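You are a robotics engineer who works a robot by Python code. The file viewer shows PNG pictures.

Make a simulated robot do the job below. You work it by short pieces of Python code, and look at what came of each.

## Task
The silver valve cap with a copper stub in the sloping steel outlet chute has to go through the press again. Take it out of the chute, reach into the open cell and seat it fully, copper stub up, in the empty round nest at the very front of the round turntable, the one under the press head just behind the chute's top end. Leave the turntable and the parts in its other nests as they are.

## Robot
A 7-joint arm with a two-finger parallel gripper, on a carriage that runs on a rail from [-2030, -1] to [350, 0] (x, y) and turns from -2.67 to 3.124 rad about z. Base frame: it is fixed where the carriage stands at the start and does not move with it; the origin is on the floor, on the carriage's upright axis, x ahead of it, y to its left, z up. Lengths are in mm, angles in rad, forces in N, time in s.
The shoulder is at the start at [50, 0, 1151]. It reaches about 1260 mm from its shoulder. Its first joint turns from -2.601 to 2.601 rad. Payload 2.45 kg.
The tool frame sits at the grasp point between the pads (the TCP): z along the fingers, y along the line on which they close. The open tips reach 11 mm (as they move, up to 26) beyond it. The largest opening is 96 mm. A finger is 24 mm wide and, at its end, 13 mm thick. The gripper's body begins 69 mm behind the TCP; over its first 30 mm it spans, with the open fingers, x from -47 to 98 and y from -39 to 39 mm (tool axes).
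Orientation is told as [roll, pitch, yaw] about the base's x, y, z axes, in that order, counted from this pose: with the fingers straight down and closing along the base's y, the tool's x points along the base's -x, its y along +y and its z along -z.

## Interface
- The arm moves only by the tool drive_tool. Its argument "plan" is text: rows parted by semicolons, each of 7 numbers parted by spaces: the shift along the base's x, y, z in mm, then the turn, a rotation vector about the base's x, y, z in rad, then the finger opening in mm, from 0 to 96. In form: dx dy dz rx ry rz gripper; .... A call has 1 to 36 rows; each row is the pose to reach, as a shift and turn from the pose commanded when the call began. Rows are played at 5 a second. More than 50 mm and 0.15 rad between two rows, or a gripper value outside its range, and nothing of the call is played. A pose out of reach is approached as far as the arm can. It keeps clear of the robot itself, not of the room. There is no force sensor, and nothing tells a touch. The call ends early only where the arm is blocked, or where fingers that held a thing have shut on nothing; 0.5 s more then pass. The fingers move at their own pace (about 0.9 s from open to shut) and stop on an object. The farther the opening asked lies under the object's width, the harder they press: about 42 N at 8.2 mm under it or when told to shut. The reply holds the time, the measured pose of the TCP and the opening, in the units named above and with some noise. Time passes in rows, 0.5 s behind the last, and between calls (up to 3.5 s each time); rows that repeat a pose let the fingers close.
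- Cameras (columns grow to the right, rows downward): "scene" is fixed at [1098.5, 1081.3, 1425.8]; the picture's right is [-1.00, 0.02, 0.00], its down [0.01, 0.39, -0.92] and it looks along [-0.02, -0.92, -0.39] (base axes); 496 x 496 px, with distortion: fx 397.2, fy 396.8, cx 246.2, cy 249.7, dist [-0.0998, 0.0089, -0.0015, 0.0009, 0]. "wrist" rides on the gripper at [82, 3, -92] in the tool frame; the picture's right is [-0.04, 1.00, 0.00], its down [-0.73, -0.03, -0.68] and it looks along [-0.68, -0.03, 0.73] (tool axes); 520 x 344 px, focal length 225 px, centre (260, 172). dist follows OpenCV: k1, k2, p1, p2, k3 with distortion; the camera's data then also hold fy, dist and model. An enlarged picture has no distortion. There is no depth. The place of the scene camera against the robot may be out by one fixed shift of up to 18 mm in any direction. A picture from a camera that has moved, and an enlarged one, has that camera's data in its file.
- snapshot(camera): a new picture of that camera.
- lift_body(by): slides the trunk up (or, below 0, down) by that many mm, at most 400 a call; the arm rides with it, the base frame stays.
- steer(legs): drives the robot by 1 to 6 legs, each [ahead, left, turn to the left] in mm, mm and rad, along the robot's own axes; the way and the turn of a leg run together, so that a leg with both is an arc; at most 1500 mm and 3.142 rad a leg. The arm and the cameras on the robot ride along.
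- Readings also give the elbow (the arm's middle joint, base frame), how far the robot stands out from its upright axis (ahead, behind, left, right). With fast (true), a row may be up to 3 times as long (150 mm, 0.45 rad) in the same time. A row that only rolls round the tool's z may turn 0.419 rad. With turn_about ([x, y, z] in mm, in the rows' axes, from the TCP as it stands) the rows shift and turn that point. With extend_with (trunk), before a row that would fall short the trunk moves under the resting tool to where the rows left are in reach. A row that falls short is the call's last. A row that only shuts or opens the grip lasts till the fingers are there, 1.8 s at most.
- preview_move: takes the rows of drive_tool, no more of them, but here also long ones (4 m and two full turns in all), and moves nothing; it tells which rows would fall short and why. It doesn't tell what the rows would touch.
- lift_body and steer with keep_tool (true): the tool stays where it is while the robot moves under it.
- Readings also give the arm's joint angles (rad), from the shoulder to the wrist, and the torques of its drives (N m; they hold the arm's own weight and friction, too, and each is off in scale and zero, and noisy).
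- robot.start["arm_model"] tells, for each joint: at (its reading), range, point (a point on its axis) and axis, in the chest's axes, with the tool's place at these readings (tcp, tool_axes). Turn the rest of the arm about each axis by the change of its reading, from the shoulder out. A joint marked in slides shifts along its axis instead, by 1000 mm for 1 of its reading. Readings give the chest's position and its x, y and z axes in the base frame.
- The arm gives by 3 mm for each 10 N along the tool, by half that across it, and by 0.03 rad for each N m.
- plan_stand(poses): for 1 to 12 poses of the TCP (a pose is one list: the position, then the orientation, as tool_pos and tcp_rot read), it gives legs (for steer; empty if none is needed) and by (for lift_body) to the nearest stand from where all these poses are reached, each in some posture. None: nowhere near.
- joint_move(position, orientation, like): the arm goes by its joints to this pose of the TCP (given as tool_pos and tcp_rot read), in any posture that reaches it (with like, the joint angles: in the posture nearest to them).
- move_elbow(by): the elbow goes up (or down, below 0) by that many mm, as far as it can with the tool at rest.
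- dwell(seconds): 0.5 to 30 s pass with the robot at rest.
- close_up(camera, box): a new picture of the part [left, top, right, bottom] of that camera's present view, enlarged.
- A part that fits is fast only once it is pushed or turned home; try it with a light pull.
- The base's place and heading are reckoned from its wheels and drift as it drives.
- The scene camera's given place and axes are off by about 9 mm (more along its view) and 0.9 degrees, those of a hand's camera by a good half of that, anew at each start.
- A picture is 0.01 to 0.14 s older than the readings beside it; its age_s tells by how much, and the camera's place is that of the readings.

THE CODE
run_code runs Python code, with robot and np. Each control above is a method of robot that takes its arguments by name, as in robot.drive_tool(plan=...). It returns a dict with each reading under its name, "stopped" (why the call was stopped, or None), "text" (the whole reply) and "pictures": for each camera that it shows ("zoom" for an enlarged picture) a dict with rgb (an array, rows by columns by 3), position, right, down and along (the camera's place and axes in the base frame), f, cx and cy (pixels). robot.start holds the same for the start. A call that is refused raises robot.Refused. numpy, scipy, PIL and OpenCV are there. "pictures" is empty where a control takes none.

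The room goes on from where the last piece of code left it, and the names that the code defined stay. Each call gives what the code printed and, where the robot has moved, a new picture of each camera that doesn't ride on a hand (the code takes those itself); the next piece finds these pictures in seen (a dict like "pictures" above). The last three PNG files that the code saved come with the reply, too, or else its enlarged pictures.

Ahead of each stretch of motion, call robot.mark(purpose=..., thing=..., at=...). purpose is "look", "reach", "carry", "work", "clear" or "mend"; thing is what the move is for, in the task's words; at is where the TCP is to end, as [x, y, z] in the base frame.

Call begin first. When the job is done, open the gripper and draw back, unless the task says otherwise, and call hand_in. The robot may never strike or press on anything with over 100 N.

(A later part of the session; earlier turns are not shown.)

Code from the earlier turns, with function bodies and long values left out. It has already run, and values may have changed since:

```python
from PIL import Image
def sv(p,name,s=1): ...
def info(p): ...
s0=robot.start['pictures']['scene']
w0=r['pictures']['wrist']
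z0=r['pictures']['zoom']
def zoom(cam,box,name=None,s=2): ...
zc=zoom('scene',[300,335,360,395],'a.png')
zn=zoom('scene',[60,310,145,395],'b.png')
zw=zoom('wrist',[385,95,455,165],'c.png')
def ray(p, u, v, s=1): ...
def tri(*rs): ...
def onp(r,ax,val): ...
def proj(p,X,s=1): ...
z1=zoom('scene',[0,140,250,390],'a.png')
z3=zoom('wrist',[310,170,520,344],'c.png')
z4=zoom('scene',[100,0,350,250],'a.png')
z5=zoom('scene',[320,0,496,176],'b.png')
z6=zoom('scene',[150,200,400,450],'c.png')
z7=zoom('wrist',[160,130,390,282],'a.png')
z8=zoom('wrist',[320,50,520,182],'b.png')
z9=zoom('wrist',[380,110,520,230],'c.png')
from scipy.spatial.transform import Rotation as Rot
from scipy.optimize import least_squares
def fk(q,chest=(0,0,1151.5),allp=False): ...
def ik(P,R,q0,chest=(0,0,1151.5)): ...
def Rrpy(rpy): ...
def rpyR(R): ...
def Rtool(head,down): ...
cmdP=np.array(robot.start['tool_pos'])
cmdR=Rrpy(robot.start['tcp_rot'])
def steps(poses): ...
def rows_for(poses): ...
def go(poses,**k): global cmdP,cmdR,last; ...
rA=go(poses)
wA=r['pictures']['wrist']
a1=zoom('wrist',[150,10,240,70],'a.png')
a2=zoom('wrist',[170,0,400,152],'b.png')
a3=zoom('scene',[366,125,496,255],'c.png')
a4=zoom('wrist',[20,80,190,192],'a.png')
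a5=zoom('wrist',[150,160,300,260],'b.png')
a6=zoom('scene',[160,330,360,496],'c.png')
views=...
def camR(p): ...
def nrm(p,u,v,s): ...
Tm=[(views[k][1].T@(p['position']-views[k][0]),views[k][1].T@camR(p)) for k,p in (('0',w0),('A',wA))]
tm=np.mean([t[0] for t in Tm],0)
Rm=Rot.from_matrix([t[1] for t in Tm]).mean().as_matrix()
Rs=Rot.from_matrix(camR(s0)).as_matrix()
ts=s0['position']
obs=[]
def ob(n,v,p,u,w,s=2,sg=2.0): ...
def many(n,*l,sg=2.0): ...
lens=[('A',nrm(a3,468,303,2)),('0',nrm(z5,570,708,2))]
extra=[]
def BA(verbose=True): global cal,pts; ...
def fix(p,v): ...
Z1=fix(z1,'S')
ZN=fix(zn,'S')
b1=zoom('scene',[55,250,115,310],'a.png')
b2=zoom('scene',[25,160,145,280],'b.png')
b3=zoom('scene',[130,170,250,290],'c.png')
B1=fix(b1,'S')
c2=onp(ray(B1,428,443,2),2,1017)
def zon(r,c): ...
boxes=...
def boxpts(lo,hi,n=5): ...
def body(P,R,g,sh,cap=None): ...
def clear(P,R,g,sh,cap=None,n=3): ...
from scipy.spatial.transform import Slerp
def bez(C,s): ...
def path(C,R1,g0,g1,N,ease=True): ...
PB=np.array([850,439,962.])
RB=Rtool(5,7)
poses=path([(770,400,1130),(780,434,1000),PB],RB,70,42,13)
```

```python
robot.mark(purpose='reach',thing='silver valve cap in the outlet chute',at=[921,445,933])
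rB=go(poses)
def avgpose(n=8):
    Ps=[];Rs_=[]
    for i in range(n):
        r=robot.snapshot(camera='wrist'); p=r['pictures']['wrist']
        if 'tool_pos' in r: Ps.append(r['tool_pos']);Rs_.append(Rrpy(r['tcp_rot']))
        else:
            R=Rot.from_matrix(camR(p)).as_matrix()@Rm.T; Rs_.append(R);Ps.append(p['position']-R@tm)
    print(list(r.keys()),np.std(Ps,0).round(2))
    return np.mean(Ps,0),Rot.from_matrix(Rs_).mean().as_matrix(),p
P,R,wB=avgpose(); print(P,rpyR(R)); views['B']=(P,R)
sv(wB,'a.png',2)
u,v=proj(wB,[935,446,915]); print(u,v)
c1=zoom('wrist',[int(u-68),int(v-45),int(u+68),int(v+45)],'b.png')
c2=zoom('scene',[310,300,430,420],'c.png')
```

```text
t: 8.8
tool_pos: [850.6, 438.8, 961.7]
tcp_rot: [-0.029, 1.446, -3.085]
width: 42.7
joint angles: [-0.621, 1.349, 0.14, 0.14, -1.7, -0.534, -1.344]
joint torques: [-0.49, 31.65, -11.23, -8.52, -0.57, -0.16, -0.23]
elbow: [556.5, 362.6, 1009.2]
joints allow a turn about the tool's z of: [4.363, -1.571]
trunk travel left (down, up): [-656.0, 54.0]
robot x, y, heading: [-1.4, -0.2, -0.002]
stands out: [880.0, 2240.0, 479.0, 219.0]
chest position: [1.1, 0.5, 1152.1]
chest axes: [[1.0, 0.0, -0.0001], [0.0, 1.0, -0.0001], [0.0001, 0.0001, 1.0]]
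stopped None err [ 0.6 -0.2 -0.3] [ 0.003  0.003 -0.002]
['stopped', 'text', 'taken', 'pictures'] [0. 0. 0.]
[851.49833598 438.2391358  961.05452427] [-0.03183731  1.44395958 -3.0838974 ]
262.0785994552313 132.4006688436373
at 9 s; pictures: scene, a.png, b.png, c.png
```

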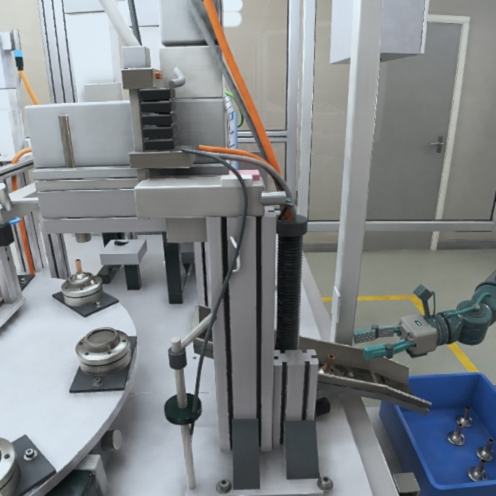

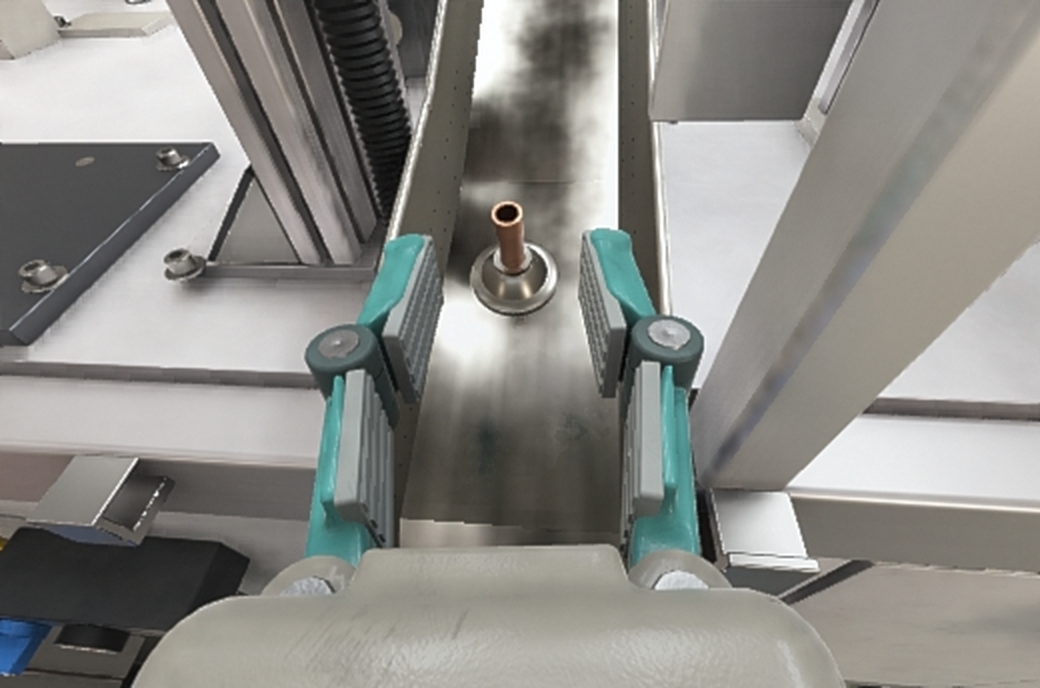

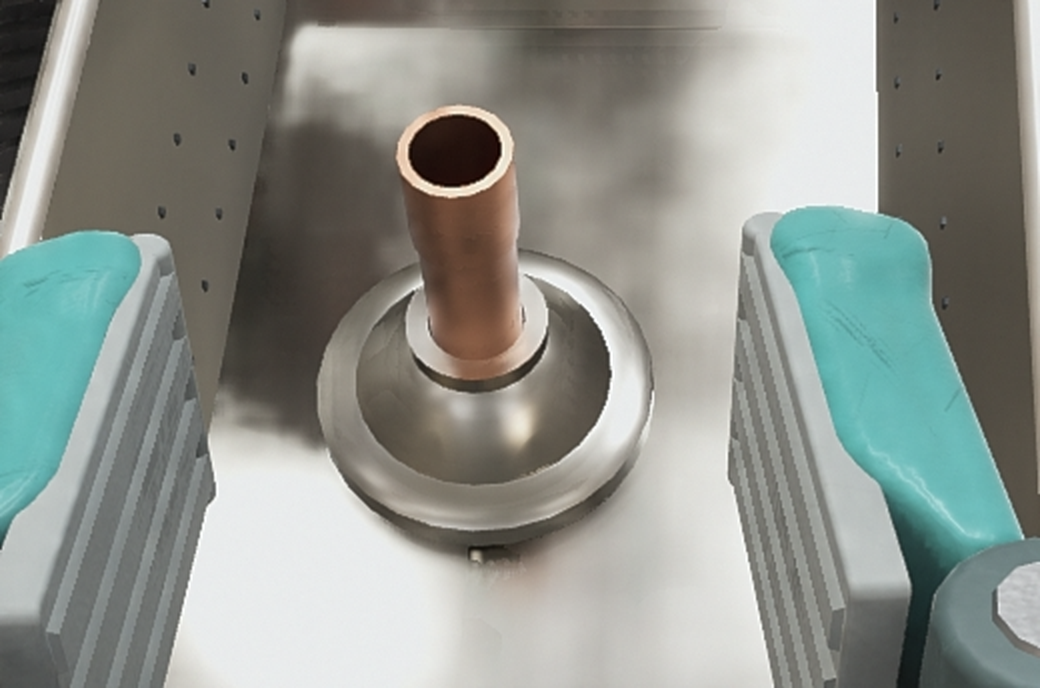

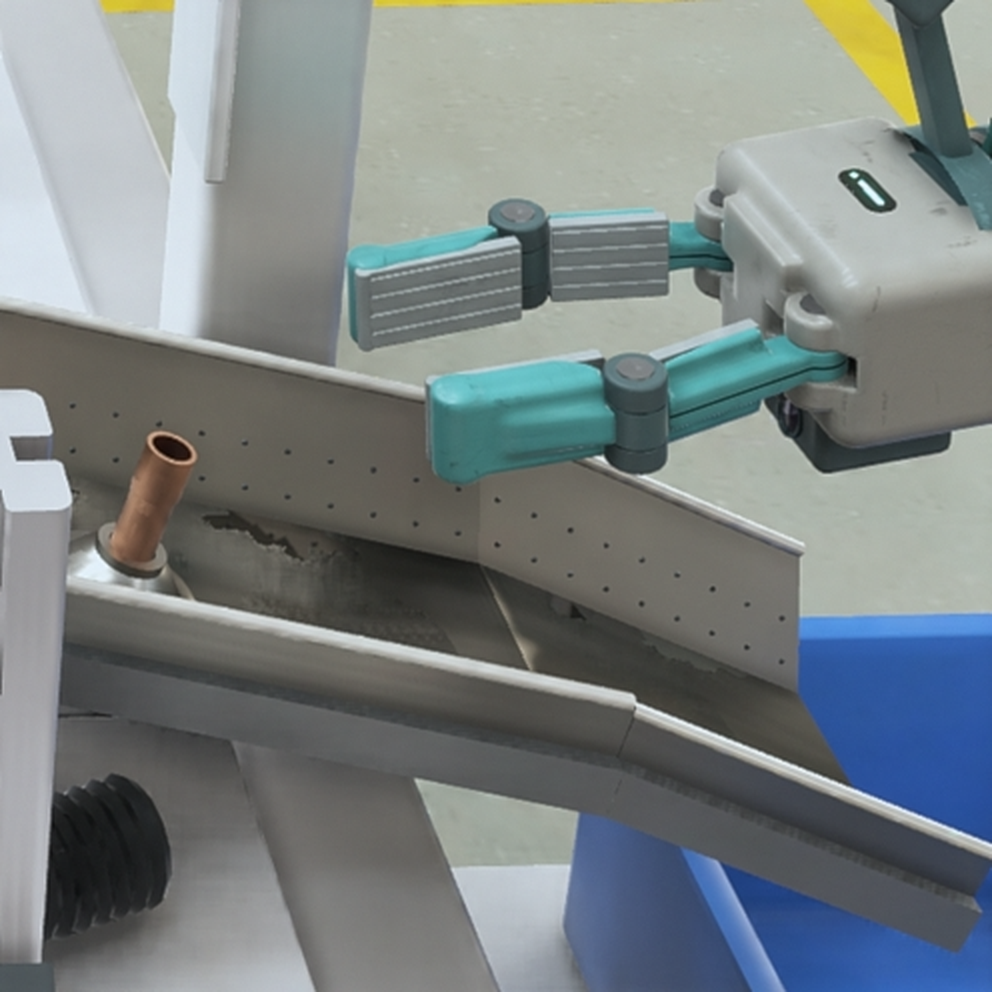

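```python
views['B']=((np.array(rB['tool_pos'])+P+PB)/3,Rot.from_matrix([Rrpy(rB['tcp_rot']),R]).mean().as_matrix())
many('stubtop',('B',c1,455,151))
many('collar',('B',c1,476,323),('S',zc,428,549),sg=3)
many('bolt',('B',wB,177,257),sg=1.5)
many('brk',('B',wB,722,566),sg=2)
many('bolt2',('B',wB,31,268),('A',a4,162,576)); many('bolt3',('B',wB,168,153),('A',a4,371,307));many('scr3',('B',wB,85,161),('A',a4,214,317))
many('T:B:pinL',('S',c2,634,369),('B',wB,337,343),sg=1.5);many('T:B:pinR',('S',c2,517,211),('B',wB,668,334),sg=1.5)
BA()
ax=pts['stubtop']-pts['collar']; print(ax,np.linalg.norm(ax),np.degrees(np.arctan2(ax[0],ax[2])),np.degrees(np.arctan2(ax[1],ax[2])))
C2=fix(c2,'S');ZC=fix(zc,'S')
a=onp(ray(C2,70,585,2),1,pts['kinknear'][1]);b=onp(ray(C2,632,698,2),1,pts['kinknear'][1]);print(a,b,np.degrees(np.arctan2(a[2]-b[2],a[0]-b[0])))
a=onp(ray(ZC,42,206,2),1,pts['kinkfar'][1]);b=onp(ray(ZC,917,395,2),1,pts['kinkfar'][1]);print(a,b,np.degrees(np.arctan2(a[2]-b[2],a[0]-b[0])))
print('floor',onp(ray(C2,479,563,2),1,pts['kinkfar'][1]+1),onp(ray(C2,797,693,2),1,pts['endfar'][1]+1))
# finger pad corners in the tool frame (far pad's inner face, y_t=+21.3)
def intool(r,T,ax,val):
    o,d=r;P,R=T; return onp((R.T@(o-P),R.T@d),ax,val)
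print([intool(ray(C2,u,v,2),cal['T']['B'],1,21.3) for u,v in ((362,272),(364,349),(520,243),(520,318))])
print('lowbox',[intool(ray(C2,u,v,2),cal['T']['B'],0,-47) for u,v in ((822,472),(950,448))])
```

```text
cost 17.1 scene [ 8.4  4.6 -0.4] [-0.0213 -0.0086  0.005 ] wrist [-5.7  3.7  2.3] [-0.0029 -0.0017  0.0003]
sd [4.4063e+00 2.8891e+00 3.2535e+00 3.9000e-03 2.7000e-03 3.4000e-03
 1.1003e+00 2.8150e-01 1.7551e+00 2.2000e-03 1.8000e-03 2.6000e-03]
B2 [1289.6   42.3  937.7] [9.3 2.4 5.7] [('0', 0.5), ('A', 0.4)] 
B3 [1287.1  -25.   852.3] [9.7 3.3 7.3] [('0', 0.2), ('A', 0.2)] 
T:A:pinL [ 738.8  279.4 1201.8] [1.5 0.8 1.2] [('S', 1.0), ('A', 0.1)] [ 12.9 -48.2 -24.7]
T:A:pinR [ 746.9  183.4 1201.3] [1.5 0.7 1.2] [('S', 1.8), ('A', 0.1)] [ 12.7  48.2 -24.6]
T:B:pinL [828.4 471.2 978.3] [1.6 0.6 1.2] [('S', 0.3), ('B', 0.5)] [ 14.  -34.4 -21.1]
T:B:pinR [834.3 402.7 978. ] [1.6 0.5 1.3] [('S', 0.6), ('B', 0.6)] [ 14.   34.3 -21.2]
bolt [981.2 671.2 872.7] [2.2 1.2 1.6] [('S', 0.1), ('0', 0.8), ('A', 0.7), ('B', 0.2)] 
bolt2 [960.3 750.5 879.7] [4.2 6.7 4.6] [('B', 0.2), ('A', 0.1)] 
bolt3 [1111.8  757.8  875.3] [5.8 6.4 4.6] [('B', 0.6), ('A', 0.3)] 
brk [826.9 354.4 842.4] [1.6 0.8 2.1] [('0', 1.0), ('A', 0.7), ('B', 0.3)] 
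chutetopfar [1194.3  379.6 1024.8] [2.7 1.3 1.8] [('S', 0.6), ('A', 0.2)] 
clip [1104.8  194.2  922.2] [12.   1.8 10.6] [('0', 0.1), ('A', 0.1)] 
collar [939.9 448.2 910. ] [1.7 0.6 1.4] [('B', 0.4), ('S', 0.4)] 
colplate [1081.4  212.5  861.2] [ 9.4  1.6 10.2] [('0', 0.0), ('A', 0.0)] 
endfar [727.4 372.3 844.6] [2.1 2.4 2.4] [('S', 0.5), ('0', 1.0)] 
endnear [729.1 492.1 847.4] [2.1 2.1 2.3] [('S', 0.2), ('0', 0.4)] 
hole [1224.9   35.9  845.3] [8.6 2.4 7.3] [('0', 0.4), ('A', 0.3)] 
kinkfar [829.4 383.2 903.4] [1.6 0.9 1.6] [('S', 0.1), ('0', 0.1), ('A', 0.1)] 
kinknear [829.8 499.7 903.9] [1.8 1.2 1.6] [('S', 0.5), ('0', 0.5)] 
n1 [1325.8  474.2 1003.8] [2.4 1.3 1.6] [('S', 0.2), ('A', 0.2)] 
n2 [1342.7  510.5 1003.9] [2.5 1.4 1.6] [('S', 0.2), ('A', 0.3)] 
n3 [1348.   441.5 1004.2] [2.4 1.4 1.6] [('S', 0.2), ('A', 0.2)] 
nest [1365.8  478.2 1015.9] [2.5 1.5 1.7] [('S', 0.3), ('A', 0.4)] 
nplate [1326.   394.   959.4] [2.3 1.4 1.7] [('S', 0.4), ('A', 0.4)] 
p2a [1467.7  310.2  961.5] [3.2 2.4 2.4] [('S', 0.6), ('A', 0.6)] 
p2b [1407.2  238.3  960.7] [3.  2.3 2.4] [('S', 0.4), ('A', 0.4)] 
p2bolt [1447.1  267.2  968.3] [2.7 1.9 2. ] [('S', 0.5), ('A', 0.5)] 
post1 [859.  314.3 846.9] [ 6.5  4.7 15.7] [('0', 0.0), ('A', 0.0)] 
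post2 [857.4 350.1 850.7] [ 6.9  6.3 16.6] [('0', 0.3), ('A', 0.2)] 
post3 [893.4 313.7 850.3] [13.   8.  26.5] [('0', 0.9), ('A', 0.6)] 
prof1 [ 991.5  595.5 1038.3] [2.2 1.3 1.5] [('S', 0.1), ('0', 0.5), ('A', 0.5)] 
prof2 [ 990.2  558.  1038.8] [2.3 1.5 1.6] [('S', 0.2), ('0', 0.5), ('A', 0.3)] 
scr1 [933.7 321.8 851.5] [3.2 1.9 5.1] [('0', 0.1), ('0', 0.1), ('A', 0.1)] 
scr2 [1219.9  322.9  849. ] [2.  1.1 1.8] [('0', 0.3), ('A', 0.4), ('S', 0.1)] 
scr3 [1109.6  836.7  869.5] [6.  7.8 4.8] [('B', 0.3), ('A', 0.2)] 
stubtop [931.7 448.1 940.2] [1.6 0.5 1.3] [('S', 0.5), ('0', 1.1), ('B', 0.4)] 
[-8.14911697 -0.09461935 30.22097651] 31.30055081974622 -15.090936694073163 -0.17938770123531625
[967.3 499.7 940.9] [829.7 499.7 904.1] 14.972875766786911
[979.  383.2 915.7] [857.4 383.2 882. ] 15.49008304872587
floor [824.6 384.2 850.4] [721.5 373.3 792.4]
[array([13.8, 21.3, 25.2]), array([-10. ,  21.3,  25.4]), array([ 14. ,  21.3, -16.5]), array([ -9.1,  21.3, -16.3])]
lowbox [array([-47. , -12. , -81.2]), array([ -47. ,  -11.8, -115.2])]
at 9 s; pictures: none, as the robot has not moved
```

```python
Rcap=Rot.from_euler('y',-15,degrees=True).as_matrix()
G=pts['collar']+20*Rcap[:,2]; RG=Rcap@Rtool(5,20); PG=G-10*RG[:,2]
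print(G,PG)
poses=path([(885,444,937),PG],RG,42,32,7)
for P,R,g in poses: print(P.round(),clear(P,R,g,[50,0,1151]))
robot.mark(purpose='reach',thing='silver valve cap in the outlet chute',at=PG.round(1).tolist())
rG=go(poses)
def look(k,r):
    p=robot.snapshot(camera='wrist')['pictures']['wrist']
    R=Rot.from_matrix(camR(p)).as_matrix()@Rm.T; P=p['position']-R@tm
    views[k]=((np.array(r['tool_pos'])+P)/2,Rot.from_matrix([Rrpy(r['tcp_rot']),R]).mean().as_matrix()); return p
wG=look('G',rG); sv(wG,'a.png',2)
g1=zoom('wrist',[170,95,340,207],'b.png')
g2=zoom('scene',[310,325,400,415],'c.png')
```

```text
[934.68290874 448.20279784 929.31108646] [924.75550147 447.38380176 930.19189878]
[857. 440. 957.] [('fing-wL', 26), ('fing-wR', 29), ('lowbox-wR', 35)]
[867. 441. 951.] [('fing-wL', 19), ('fing-wR', 26), ('body-wR', 27)]
[879. 443. 945.] [('fing-wL', 17), ('fing-wR', 20), ('body-wR', 20)]
[892. 444. 939.] [('fing-wL', 12), ('body-wR', 16), ('body-wL', 19)]
[905. 446. 935.] [('fing-wL', 11), ('body-wR', 15), ('body-wL', 16)]
[917. 447. 932.] [('fing-wL', 11), ('body-wL', 14), ('body-wR', 15)]
[925. 447. 930.] [('fing-wL', 11), ('body-wL', 14), ('body-wR', 14)]
t: 10.8
tool_pos: [925.8, 445.8, 929.2]
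tcp_rot: [0.24, 1.483, -2.815]
width: 31.4
joint angles: [-0.574, 1.319, 0.176, 0.176, -1.854, -0.51, -1.223]
joint torques: [-0.84, 35.99, -12.25, -8.94, -0.53, -0.48, -0.25]
elbow: [630.0, 376.0, 975.6]
joints allow a turn about the tool's z of: [4.189, -1.745]
trunk travel left (down, up): [-656.0, 54.0]
robot x, y, heading: [-1.4, -0.2, -0.002]
stands out: [956.0, 2240.0, 482.0, 218.0]
chest position: [1.1, 0.4, 1152.1]
chest axes: [[1.0, 0.0, -0.0001], [0.0, 1.0, 0.0], [0.0001, 0.0, 1.0]]
stopped None err [ 1.  -1.6 -1. ] [ 0.002 -0.003  0.003]
at 11 s; pictures: scene, a.png, b.png, c.png
```

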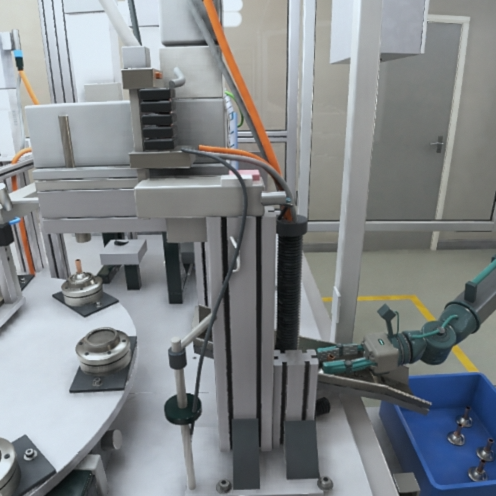

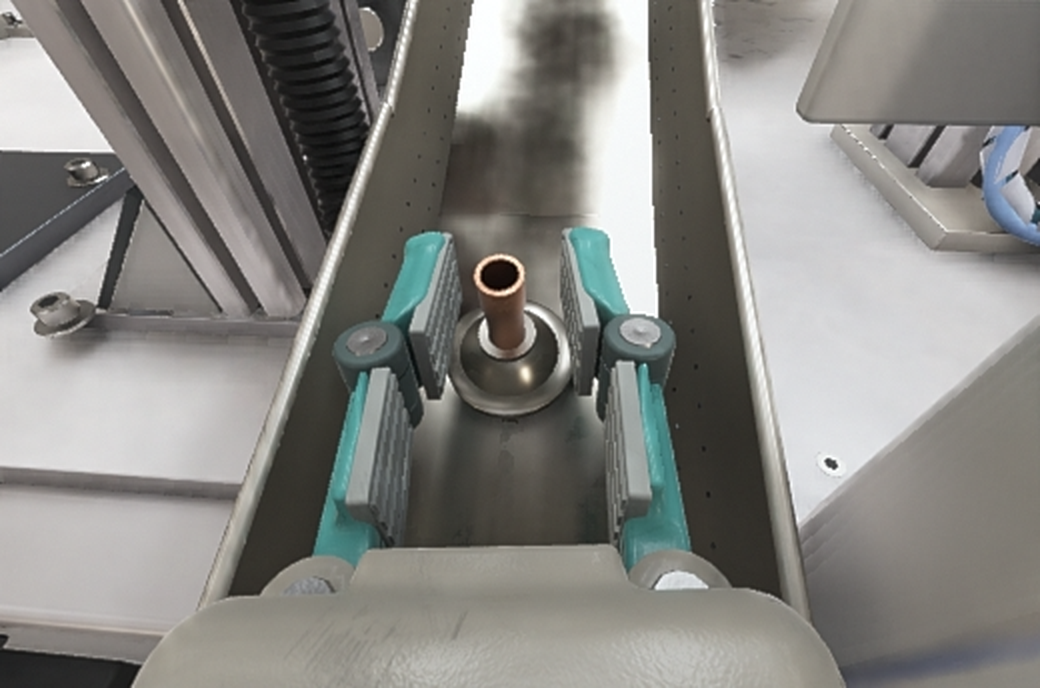

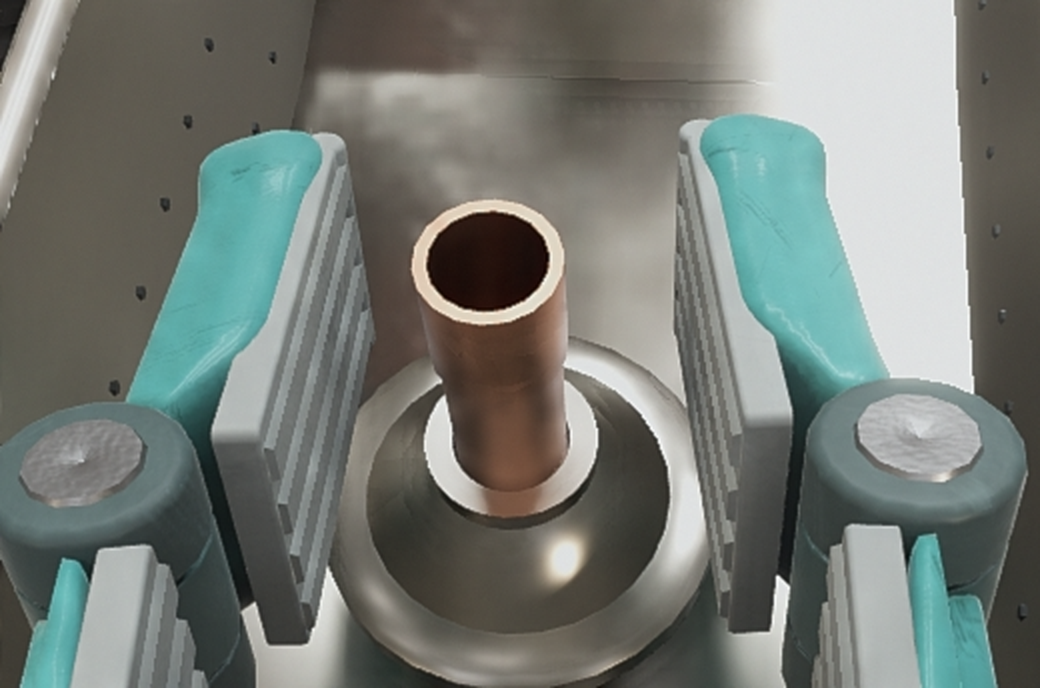

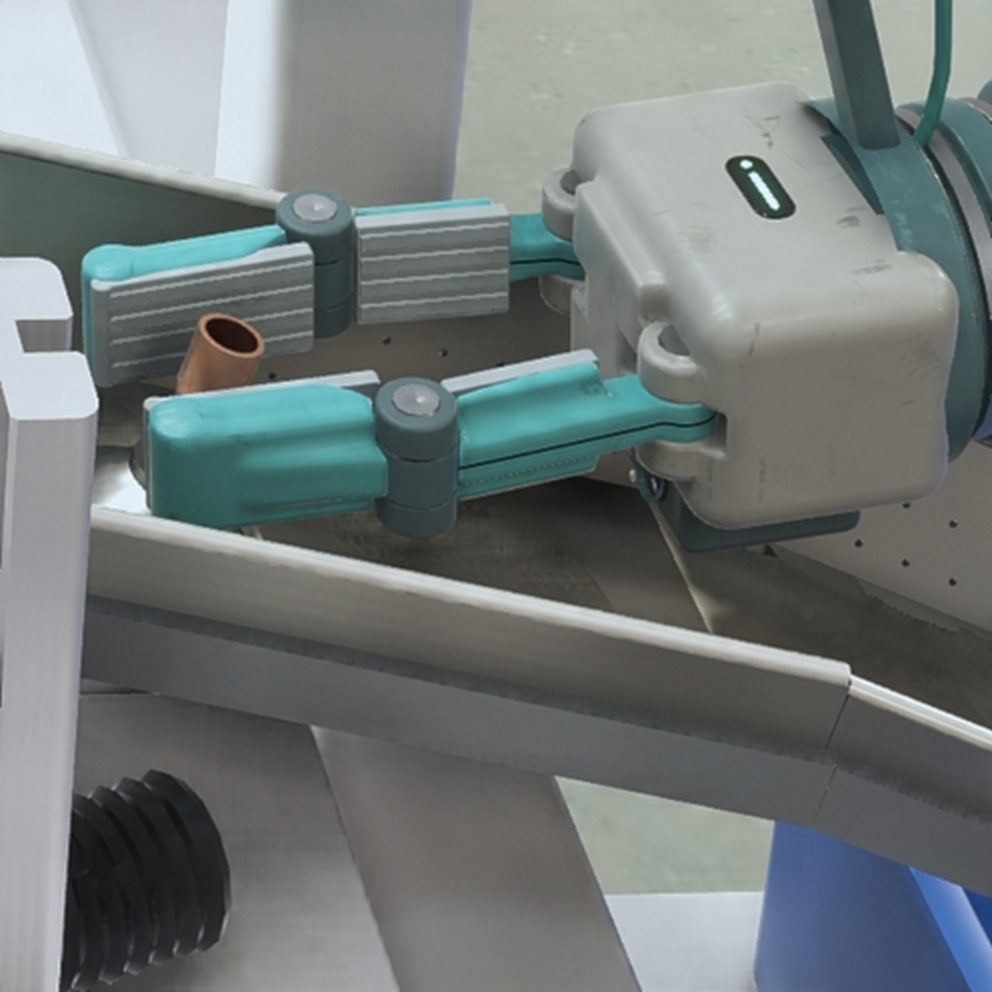

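```python
many('stubtop',('G',g1,489,261)); many('collar',('G',g1,511,441),sg=3)
many('bolt',('G',wG,47,302),sg=1.5); many('bolt3',('G',wG,77,164)); many('scr1',('G',wG,831,464)); many('colplate',('G',wG,944,232),sg=3)
many('T:G:pinL',('S',g2,416,399),('G',g1,83,458),sg=2);many('T:G:pinR',('S',g2,313,207),('G',g1,918,433),sg=2)
many('tab',('G',wG,797,121),('B',wB,651,121),('S',c2,222,181),sg=4)
many('kink2R',('G',wG,714,112),('B',wB,654,75),sg=3)
many('kink2L',('G',wG,387,107),('A',a4,771,360),sg=3)
BA()
Pt,Rt=cal['T']['G']; print('in tool',Rt.T@(pts['stubtop']-Pt),Rt.T@(pts['collar']-Pt),Rt.T@Rcap[:,2])
Z6=fix(z6,'S'); print('tab',onp(ray(Z6,740,374,2),1,pts['tab'][1]),[onp(ray(Z6,718,334,2),1,y) for y in (300,320,340)])
```

```text
cost 36.0 scene [8.5 5.5 0.4] [-0.021  -0.0095  0.0047] wrist [-5.6  3.5  1.6] [-0.003  -0.0011 -0.0001]
sd [3.9811e+00 2.5446e+00 3.0013e+00 3.7000e-03 2.6000e-03 3.1000e-03
 9.2330e-01 2.2810e-01 1.5533e+00 2.0000e-03 1.7000e-03 2.3000e-03]
B2 [1289.9   42.2  938. ] [9.1 2.3 5.6] [('0', 0.5), ('A', 0.4)] 
B3 [1287.5  -25.2  852.3] [9.5 3.3 7.1] [('0', 0.3), ('A', 0.2)] 
T:A:pinL [ 738.3  279.6 1201.8] [1.4 0.7 1.1] [('S', 0.9), ('A', 0.1)] [ 12.8 -48.4 -25.2]
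T:A:pinR [ 746.5  183.3 1201.2] [1.4 0.7 1.1] [('S', 1.8), ('A', 0.2)] [ 12.5  48.3 -25.1]
T:B:pinL [828.3 471.5 978.1] [1.5 0.5 1. ] [('S', 0.3), ('B', 0.6)] [ 13.7 -34.7 -21.3]
T:B:pinR [834.2 402.6 977.7] [1.4 0.5 1. ] [('S', 0.4), ('B', 0.7)] [ 13.6  34.4 -21.5]
T:G:pinL [904.3 473.1 944. ] [1.5 0.5 1. ] [('S', 0.7), ('G', 0.4)] [ 13.9 -28.5 -20.7]
T:G:pinR [909.1 416.1 945.2] [1.4 0.4 1. ] [('S', 0.5), ('G', 0.3)] [ 13.8  28.7 -20.8]
bolt [981.5 672.  873. ] [1.9 1.  1.2] [('S', 0.1), ('0', 0.7), ('A', 1.0), ('B', 0.4), ('G', 1.0)] 
bolt2 [960.8 752.  879.2] [4.  6.7 4.5] [('B', 0.1), ('A', 0.1)] 
bolt3 [1111.9  758.4  875.6] [4.2 4.6 3. ] [('B', 0.8), ('A', 0.3), ('G', 0.2)] 
brk [826.6 354.5 842.6] [1.4 0.8 2. ] [('0', 1.0), ('A', 0.5), ('B', 0.5)] 
chutetopfar [1194.7  379.9 1025.1] [2.5 1.2 1.6] [('S', 0.6), ('A', 0.2)] 
clip [1105.6  194.3  921.8] [12.   1.7 10.6] [('0', 0.1), ('A', 0.1)] 
collar [940.  448.4 909.8] [1.5 0.4 1.1] [('B', 0.4), ('S', 0.4), ('G', 0.1)] 
colplate [1082.6  212.7  860.3] [2.2 1.2 2.1] [('0', 0.1), ('A', 0.1), ('G', 0.1)] 
endfar [727.3 372.6 844.2] [2.  2.3 2.3] [('S', 0.5), ('0', 1.0)] 
endnear [729.1 492.7 847. ] [2.  2.  2.2] [('S', 0.2), ('0', 0.4)] 
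hole [1225.5   35.7  845.1] [8.5 2.4 7.1] [('0', 0.4), ('A', 0.3)] 
kink2L [1009.2  496.9  951.8] [3.  1.7 2. ] [('G', 0.0), ('A', 0.0)] 
kink2R [1027.5  378.2  946.7] [16.1  4.3  6. ] [('G', 2.0), ('B', 7.9)] 
kinkfar [829.4 383.6 903.1] [1.4 0.9 1.4] [('S', 0.0), ('0', 0.1), ('A', 0.0)] 
kinknear [829.9 500.2 903.8] [1.6 1.1 1.4] [('S', 0.4), ('0', 0.4)] 
n1 [1326.3  474.6 1004.3] [2.  1.1 1.3] [('S', 0.2), ('A', 0.2)] 
n2 [1343.2  510.9 1004.3] [2.1 1.2 1.3] [('S', 0.2), ('A', 0.3)] 
n3 [1348.5  441.8 1004.6] [2.  1.2 1.4] [('S', 0.2), ('A', 0.2)] 
nest [1366.3  478.6 1016.4] [2.2 1.4 1.5] [('S', 0.3), ('A', 0.4)] 
nplate [1326.6  394.3  959.7] [2.  1.3 1.5] [('S', 0.4), ('A', 0.4)] 
p2a [1468.3  310.4  961.9] [2.9 2.3 2.3] [('S', 0.6), ('A', 0.6)] 
p2b [1407.8  238.4  961.1] [2.8 2.3 2.2] [('S', 0.4), ('A', 0.4)] 
p2bolt [1447.7  267.3  968.8] [2.4 1.8 1.8] [('S', 0.5), ('A', 0.5)] 
post1 [859.4 314.8 845.7] [ 6.5  4.7 15.7] [('0', 0.0), ('A', 0.0)] 
post2 [857.8 350.8 849.5] [ 6.9  6.3 16.6] [('0', 0.3), ('A', 0.2)] 
post3 [894.  314.3 848.9] [13.   8.  26.6] [('0', 1.0), ('A', 0.6)] 
prof1 [ 991.7  596.1 1038.4] [2.  1.2 1.3] [('S', 0.1), ('0', 0.5), ('A', 0.6)] 
prof2 [ 990.3  558.5 1039. ] [2.  1.4 1.4] [('S', 0.1), ('0', 0.5), ('A', 0.3)] 
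scr1 [935.6 323.  848.5] [1.4 0.6 1.4] [('0', 0.1), ('0', 0.3), ('A', 0.5), ('G', 0.3)] 
scr2 [1220.4  323.1  849.1] [1.8 1.1 1.5] [('0', 0.3), ('A', 0.5), ('S', 0.1)] 
scr3 [1110.4  838.2  869.3] [5.9 7.8 4.8] [('B', 0.4), ('A', 0.2)] 
stubtop [931.8 448.3 940.1] [1.4 0.4 1. ] [('S', 0.6), ('0', 1.1), ('B', 0.1), ('G', 0.4)] 
tab [911.9 400.9 986.4] [1.7 0.8 1.1] [('G', 0.7), ('B', 1.0), ('S', 1.0)] 
in tool [11.60337018 -1.39948421  4.92634593] [-17.94016869  -1.49327368  15.70271399] [ 0.94045937 -0.00153844 -0.33990263]
tab [ 912.9  400.9 1047.7] [array([ 899.3,  300. , 1018.8]), array([ 904.6,  320. , 1029.1]), array([ 909.9,  340. , 1039.5])]
at 11 s; pictures: none, as the robot has not moved
```

```python
obs[:]=[o for o in obs if o[0]!='kink2R']
boxes['tab']=([895,345,983],[916,404,1051])
for x0 in range(730,1190,20):
    zt=np.interp(x0+20,[727,829,1009,1195],[846,904,952,1026])
    boxes['wR%d'%x0]=([x0,378,zt-70],[x0+26,387,zt]); boxes['wL%d'%x0]=([x0,495,zt-70],[x0+26,502,zt]); boxes['fl%d'%x0]=([x0,378,zt-70],[x0+26,500,zt-44])
boxes['nest']=([1318,430,960],[1414,527,1006]); boxes['ram']=([1353,465,1200],[1380,492,1230])
robot.mark(purpose='reach',thing='silver valve cap in the outlet chute',at=(PG+[0,.8,0]).round(1).tolist())
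rH=go([(PG+[0,0.8,0],RG,24),(PG+[0,0.8,0],RG,3)])
wH=look('H',rH)
h1=zoom('wrist',[170,105,340,217],'b.png')
h2=zoom('scene',[310,335,370,395],'c.png')
```

```text
t: 12.2
tool_pos: [924.8, 447.5, 930.3]
tcp_rot: [0.247, 1.481, -2.808]
width: 12.0
joint angles: [-0.576, 1.319, 0.176, 0.176, -1.852, -0.511, -1.227]
joint torques: [-1.13, 35.49, -12.49, -9.37, -0.63, -0.55, -0.21]
elbow: [628.9, 376.6, 973.1]
joints allow a turn about the tool's z of: [4.189, -1.745]
trunk travel left (down, up): [-656.0, 54.0]
robot x, y, heading: [-1.4, -0.2, -0.002]
stands out: [954.0, 2240.0, 483.0, 218.0]
chest position: [1.0, 0.4, 1152.1]
chest axes: [[1.0, 0.0, 0.0], [0.0, 1.0, 0.0], [0.0, 0.0, 1.0]]
stopped None err [ 0.  -0.7  0.1] [ 0.001 -0.001  0.003]
at 12 s; pictures: scene, b.png, c.png
```

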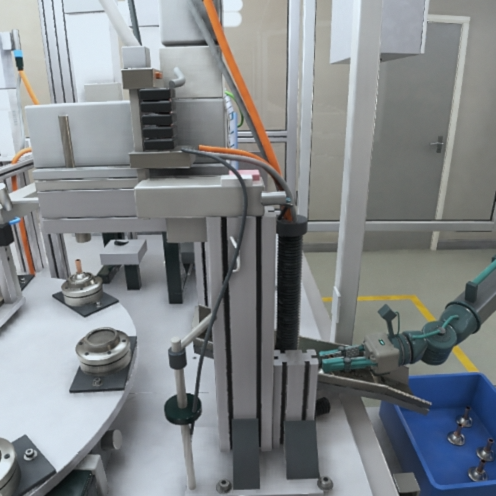

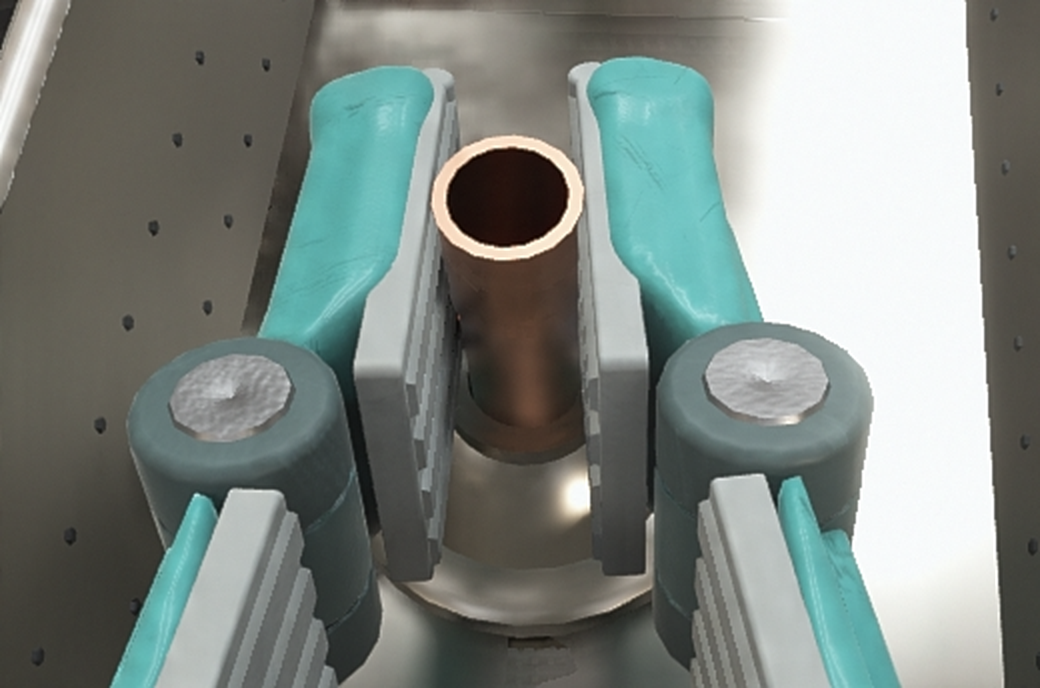

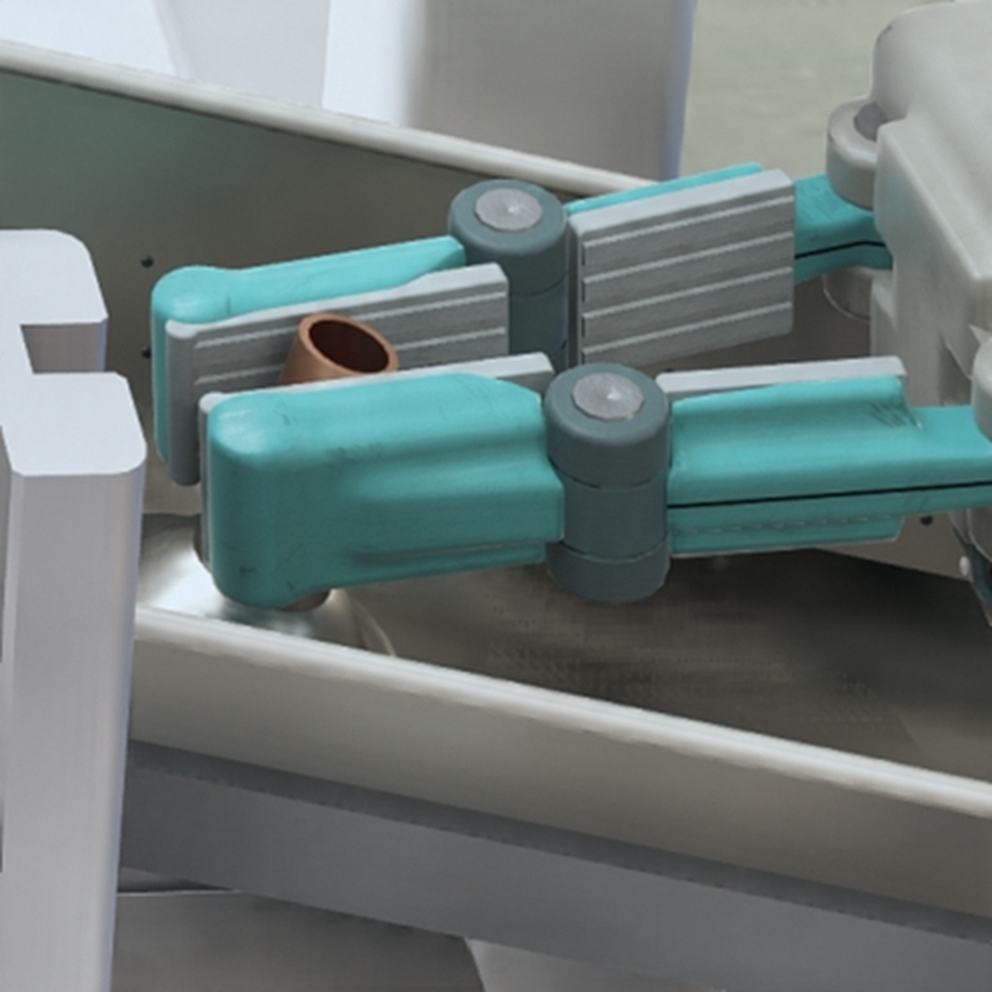

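```python
from scipy.interpolate import CubicSpline
axT=np.array([np.cos(np.radians(20)),0,-np.sin(np.radians(20))]); topT=np.array([10.6,0,5.7]); baseT=topT-50.5*axT
e2=np.array([0,1.,0]);e1=np.cross(e2,axT)
capP=np.array([baseT+h*axT+23*(np.cos(a)*e1+np.sin(a)*e2) for a in np.linspace(0,6.28,24) for h in (0,6)])
K=np.array([cmdP,(920,448,948),(902,446,970),(856,437,998),(800,400,1025),(778,335,1050),(795,265,1068),(855,232,1080),(940,252,1085),(1020,300,1085)],float)
L=np.r_[0,np.cumsum(np.linalg.norm(np.diff(K,axis=0),axis=1))]; cs=CubicSpline(L,K)
PC=K[-1];RC=Rtool(35,20)
qH=ik(cmdP,cmdR,rH['joint angles']); qC=ik(PC,RC,[-.2,1.57,.2,.2,-2.3,.5,-.85]); print(qH.round(3),qC.round(3))
def pos_ik(P,w,q0):
    ex=lambda x:np.r_[x[0],x[1],x[2],x[2],w]
    return ex(least_squares(lambda x:fk(ex(x))[0]-P,q0[:3]).x)
ds=np.r_[8,14,20,26,[32]*14,26,18,10]; ss=np.cumsum(ds)/ds.sum()*L[-1]
poses=[];q=qH
for s in ss:
    t=np.clip((s-40)/(L[-1]-40-40),0,1); t=3*t*t-2*t**3
    q=pos_ik(cs(s),qH[4:]+(qC[4:]-qH[4:])*t,q); R=Rot.from_matrix(fk(q)[1]).as_matrix()
    poses.append((cs(s),R,3)); print(cs(s).round(),q.round(2),(R@axT).round(2),clear(cs(s),R,12,[50,0,1151],capP))
print(steps(poses)); print(robot.preview_move(plan=rows_for(poses))['text'])
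for h in (35,38,41):
    RN=Rtool(h,20); PN=pts['nest']+[0,0,8]-RN@baseT
    print(h,PN.round(),ik(PN,RN,qC,chest=(330,0,1151.5)).round(2),clear(PN,RN,12,[380,0,1151],capP,7))
```

```text
[-0.578  1.32   0.177  0.177 -1.844 -0.514 -1.235] [-0.225  1.58   0.182  0.182 -2.35   0.521 -0.859]
[924. 448. 938.] [-0.58  1.33  0.18  0.18 -1.84 -0.51 -1.23] [-0.26 -0.    0.96] [('cap-fl', 3), ('fing-wL', 13), ('body-wL', 14)]
[918. 448. 951.] [-0.58  1.34  0.17  0.17 -1.84 -0.51 -1.23] [-0.27 -0.01  0.96] [('fing-tab', 16), ('cap-fl', 17), ('fing-wL', 18)]
[906. 446. 967.] [-0.59  1.35  0.16  0.16 -1.84 -0.51 -1.23] [-0.28 -0.02  0.96] [('fing-tab', 6), ('cap-wL', 23), ('body-wR', 31)]
[885. 444. 983.] [-0.6   1.36  0.15  0.15 -1.85 -0.5  -1.23] [-0.29 -0.03  0.96] [('fing-tab', 20), ('cap-wL', 30), ('cap-tab', 36)]
[857. 437. 997.] [-0.6   1.37  0.14  0.14 -1.86 -0.47 -1.22] [-0.29 -0.05  0.95] [('fing-tab', 20), ('cap-tab', 23), ('cap-wR', 46)]
[ 830.  425. 1010.] [-0.59  1.38  0.12  0.12 -1.89 -0.42 -1.2 ] [-0.29 -0.06  0.95] [('cap-tab', 29), ('fing-tab', 37), ('fing-post', 47)]
[ 806.  407. 1022.] [-0.57  1.39  0.1   0.1  -1.92 -0.35 -1.17] [-0.28 -0.08  0.96] [('cap-post', 42), ('fing-post', 45), ('cap-tab', 47)]
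[ 789.  382. 1033.] [-0.54  1.4   0.08  0.08 -1.96 -0.27 -1.14] [-0.27 -0.09  0.96] [('cap-post', 34), ('fing-post', 39), ('cap-tab', 64)]
[ 780.  353. 1044.] [-0.49  1.42  0.07  0.07 -2.01 -0.17 -1.11] [-0.25 -0.09  0.96] [('cap-post', 33), ('fing-post', 44), ('cap-tab', 73)]
[ 778.  321. 1054.] [-0.43  1.44  0.06  0.06 -2.06 -0.08 -1.08] [-0.23 -0.09  0.97] [('cap-post', 36), ('fing-post', 46), ('cap-tab', 78)]
[ 783.  290. 1062.] [-0.37  1.46  0.06  0.06 -2.11  0.03 -1.04] [-0.21 -0.08  0.97] [('cap-post', 34), ('fing-post', 48), ('cap-tab', 84)]
[ 797.  262. 1069.] [-0.31  1.49  0.06  0.06 -2.16  0.13 -1.  ] [-0.18 -0.07  0.98] [('cap-post', 36), ('fing-post', 45), ('cap-tab', 89)]
[ 822.  242. 1075.] [-0.26  1.51  0.07  0.07 -2.2   0.22 -0.97] [-0.15 -0.06  0.99] [('cap-post', 41), ('fing-post', 42), ('cap-tab', 89)]
[ 853.  232. 1080.] [-0.22  1.53  0.09  0.09 -2.25  0.31 -0.94] [-0.11 -0.05  0.99] [('fing-post', 48), ('cap-post', 48), ('cap-tab', 87)]
[ 885.  232. 1083.] [-0.2   1.55  0.1   0.1  -2.28  0.39 -0.91] [-0.08 -0.03  1.  ] [('fing-post', 47), ('cap-post', 48), ('body-post', 81)]
[ 916.  241. 1085.] [-0.19  1.57  0.12  0.12 -2.32  0.45 -0.88] [-0.04 -0.02  1.  ] [('fing-post', 43), ('cap-post', 45), ('body-post', 64)]
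[ 947.  256. 1085.] [-0.2   1.58  0.14  0.14 -2.34  0.5  -0.87] [-0.02 -0.01  1.  ] [('fing-post', 36), ('body-post', 51), ('cap-post', 51)]
[ 975.  273. 1085.] [-0.21  1.58  0.16  0.16 -2.35  0.52 -0.86] [-0. -0.  1.] [('body-post', 36), ('fing-post', 38), ('cam-post', 55)]
[ 998.  287. 1085.] [-0.22  1.58  0.17  0.17 -2.35  0.52 -0.86] [-0. -0.  1.] [('body-post', 36), ('fing-post', 40), ('neck-post', 52)]
[1012.  296. 1085.] [-0.22  1.58  0.18  0.18 -2.35  0.52 -0.86] [-0. -0.  1.] [('body-post', 37), ('fing-post', 43), ('neck-post', 45)]
[1020.  300. 1085.] [-0.22  1.58  0.18  0.18 -2.35  0.52 -0.86] [-0. -0.  1.] [('body-post', 38), ('neck-post', 42), ('fing-post', 48)]
[(8.2, 0.008), (13.9, 0.012), (20.1, 0.014), (26.2, 0.021), (32.2, 0.038), (32.7, 0.048), (32.3, 0.051), (31.8, 0.048), (32.5, 0.042), (33.3, 0.038), (32.9, 0.037), (31.8, 0.039), (32.5, 0.043), (32.9, 0.048), (31.9, 0.052), (32.4, 0.05), (33.5, 0.042), (33.6, 0.028), (26.3, 0.011), (17.1, 0.006), (9.0, 0.003)]
every row is in reach
35 [1359.  473. 1067.] [-0.41  1.56  0.21  0.21 -2.63  0.39 -0.54] [('cam-plate', 0), ('arm-beam', 0), ('wrist-beam', 5), ('cap-nest', 18), ('arm-post', 25), ('cam-ram', 25), ('neck-beam', 28)]
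38 [1359.  473. 1067.] [-0.4   1.56  0.21  0.21 -2.51  0.42 -0.68] [('cam-plate', 0), ('arm-beam', 0), ('wrist-beam', 5), ('cap-nest', 18), ('cam-ram', 25), ('neck-beam', 28), ('arm-post', 32)]
41 [1360.  473. 1067.] [-0.39  1.56  0.22  0.22 -2.4   0.46 -0.8 ] [('cam-plate', 0), ('arm-beam', 0), ('wrist-beam', 5), ('cap-nest', 18), ('cam-ram', 25), ('neck-beam', 28), ('arm-colR', 30)]
at 12 s; pictures: scene
```

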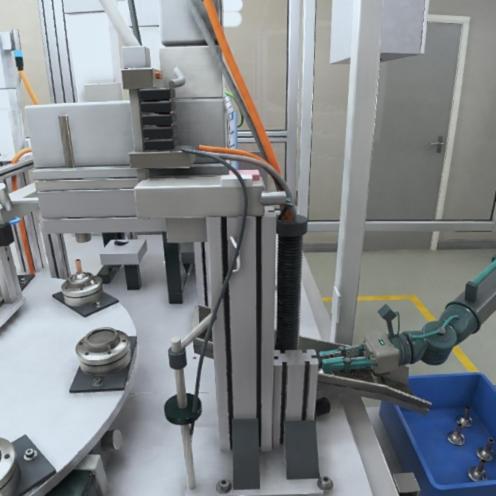

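```python
BA(False)
Z3=fix(z3,'0');Z1=fix(z1,'S');A3=fix(a3,'S');Z5=fix(z5,'S');B2=fix(b2,'S');B3=fix(b3,'S');Z4=fix(z4,'S')
for x in (1080,1100,1120,1140,1200): print(x,[onp(ray(Z3,u,v,2),0,x) for u,v in ((667,558),(925,555),(692,615),(960,614))])
print('cam cube');
for y in (-12,3,18): print(y,[intool(ray(A3,u,v,2),cal['T']['A'],1,y) for u,v in ((478,222),(511,224),(562,266),(512,322),(466,277),(432,275))])
T0=cal['T']['0']; W0=T0[0]-216.5*T0[1][:,2]; d=W0-np.array([51,0,1152]);d/=np.linalg.norm(d);up=np.array([0,0,1.])-d*d[2];up/=np.linalg.norm(up);TA=(W0,np.c_[d,np.cross(up,d),up])
print('bracket',[intool(ray(Z5,u,v,2),TA,1,y) for u,v,y in ((735,405,10),(750,416,10),(706,410,-10))])
for y in (30,35,40,45,50): print(y,'collar',[intool(ray(Z5,u,v,2),TA,1,yy) for u,v,yy in ((947,620,y),(860,783,y),(756,758,-y))],'tube',[intool(ray(Z5,u,v,2),TA,1,yy) for u,v,yy in ((800,565,y),(740,685,y),(680,692,-y))])
print('wristface',[intool(ray(Z5,468,436,2),TA,1,y) for y in (25,30,35,40)])
im=Image.fromarray(z3['rgb']).crop((280,230,520,344)).resize((1200,570),Image.LANCZOS); im.save('a.png')
k1=zoom('scene',[370,240,496,390],'b.png')
k2=zoom('scene',[120,30,280,190],'c.png')
```

```text
cost 21.7 scene [8.4 5.4 0.3] [-0.021  -0.0095  0.0047] wrist [-5.7  3.5  1.6] [-0.003  -0.001  -0.0002]
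sd [3.9809e+00 2.5435e+00 3.0008e+00 3.7000e-03 2.6000e-03 3.1000e-03
 9.2380e-01 2.2810e-01 1.5534e+00 2.0000e-03 1.7000e-03 2.3000e-03]
1080 [array([1080. ,  356.8, 1238.8]), array([1080. ,  462.2, 1239.2]), array([1080.,  356., 1259.]), array([1080. ,  460.6, 1260. ])]
1100 [array([1100. ,  368.7, 1233.6]), array([1100. ,  478.9, 1234.1]), array([1100. ,  367.8, 1254.8]), array([1100. ,  477.3, 1255.8])]
1120 [array([1120. ,  380.5, 1228.4]), array([1120. ,  495.6, 1228.9]), array([1120. ,  379.6, 1250.5]), array([1120. ,  493.9, 1251.6])]
1140 [array([1140. ,  392.4, 1223.3]), array([1140. ,  512.3, 1223.8]), array([1140. ,  391.5, 1246.3]), array([1140. ,  510.5, 1247.4])]
1200 [array([1200. ,  427.9, 1207.8]), array([1200. ,  562.4, 1208.3]), array([1200. ,  426.9, 1233.6]), array([1200. ,  560.4, 1234.9])]
cam cube
-12 [array([111.4, -12. , -90.6]), array([ 108.7,  -12. , -100.9]), array([  92.7,  -12. , -116.9]), array([  78.8,  -12. , -101.2]), array([ 95.6, -12. , -86.8]), array([ 98.4, -12. , -76.2])]
3 [array([107.7,   3. , -99. ]), array([ 105. ,    3. , -109.5]), array([  88.7,    3. , -125.8]), array([  74.6,    3. , -109.7]), array([ 91.6,   3. , -95.1]), array([ 94.5,   3. , -84.3])]
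18 [array([ 104.1,   18. , -107.4]), array([ 101.3,   18. , -118.1]), array([  84.7,   18. , -134.6]), array([  70.3,   18. , -118.3]), array([  87.7,   18. , -103.4]), array([ 90.6,  18. , -92.4])]
bracket [array([-120.9,   10. ,   71.9]), array([-130.6,   10. ,   71.6]), array([-121.1,  -10. ,   71.2])]
30 collar [array([-266.3,   30. ,   38.1]), array([-273.4,   30. ,  -40.6]), array([-258.9,  -30. ,  -39.9])] tube [array([-180.7,   30. ,   24.7]), array([-186.1,   30. ,  -30.9]), array([-200. ,  -30. ,  -31.5])]
35 collar [array([-262.4,   35. ,   36.4]), array([-269.4,   35. ,  -41.9]), array([-262.5,  -35. ,  -38.6])] tube [array([-177.2,   35. ,   23.1]), array([-182.6,   35. ,  -32.3]), array([-203.4,  -35. ,  -30.3])]
40 collar [array([-258.4,   40. ,   34.7]), array([-265.4,   40. ,  -43.2]), array([-266.2,  -40. ,  -37.4])] tube [array([-173.7,   40. ,   21.4]), array([-179.1,   40. ,  -33.6]), array([-206.8,  -40. ,  -29. ])]
45 collar [array([-254.5,   45. ,   33. ]), array([-261.4,   45. ,  -44.5]), array([-269.9,  -45. ,  -36.2])] tube [array([-170.2,   45. ,   19.8]), array([-175.6,   45. ,  -35. ]), array([-210.1,  -45. ,  -27.8])]
50 collar [array([-250.5,   50. ,   31.3]), array([-257.4,   50. ,  -45.8]), array([-273.5,  -50. ,  -35. ])] tube [array([-166.8,   50. ,   18.1]), array([-172.1,   50. ,  -36.3]), array([-213.5,  -50. ,  -26.5])]
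wristface [array([-1.9, 25. , -0.4]), array([ 0.5, 30. , -1.9]), array([ 3. , 35. , -3.4]), array([ 5.5, 40. , -4.9])]
at 12 s; pictures: a.png, b.png, c.png
```

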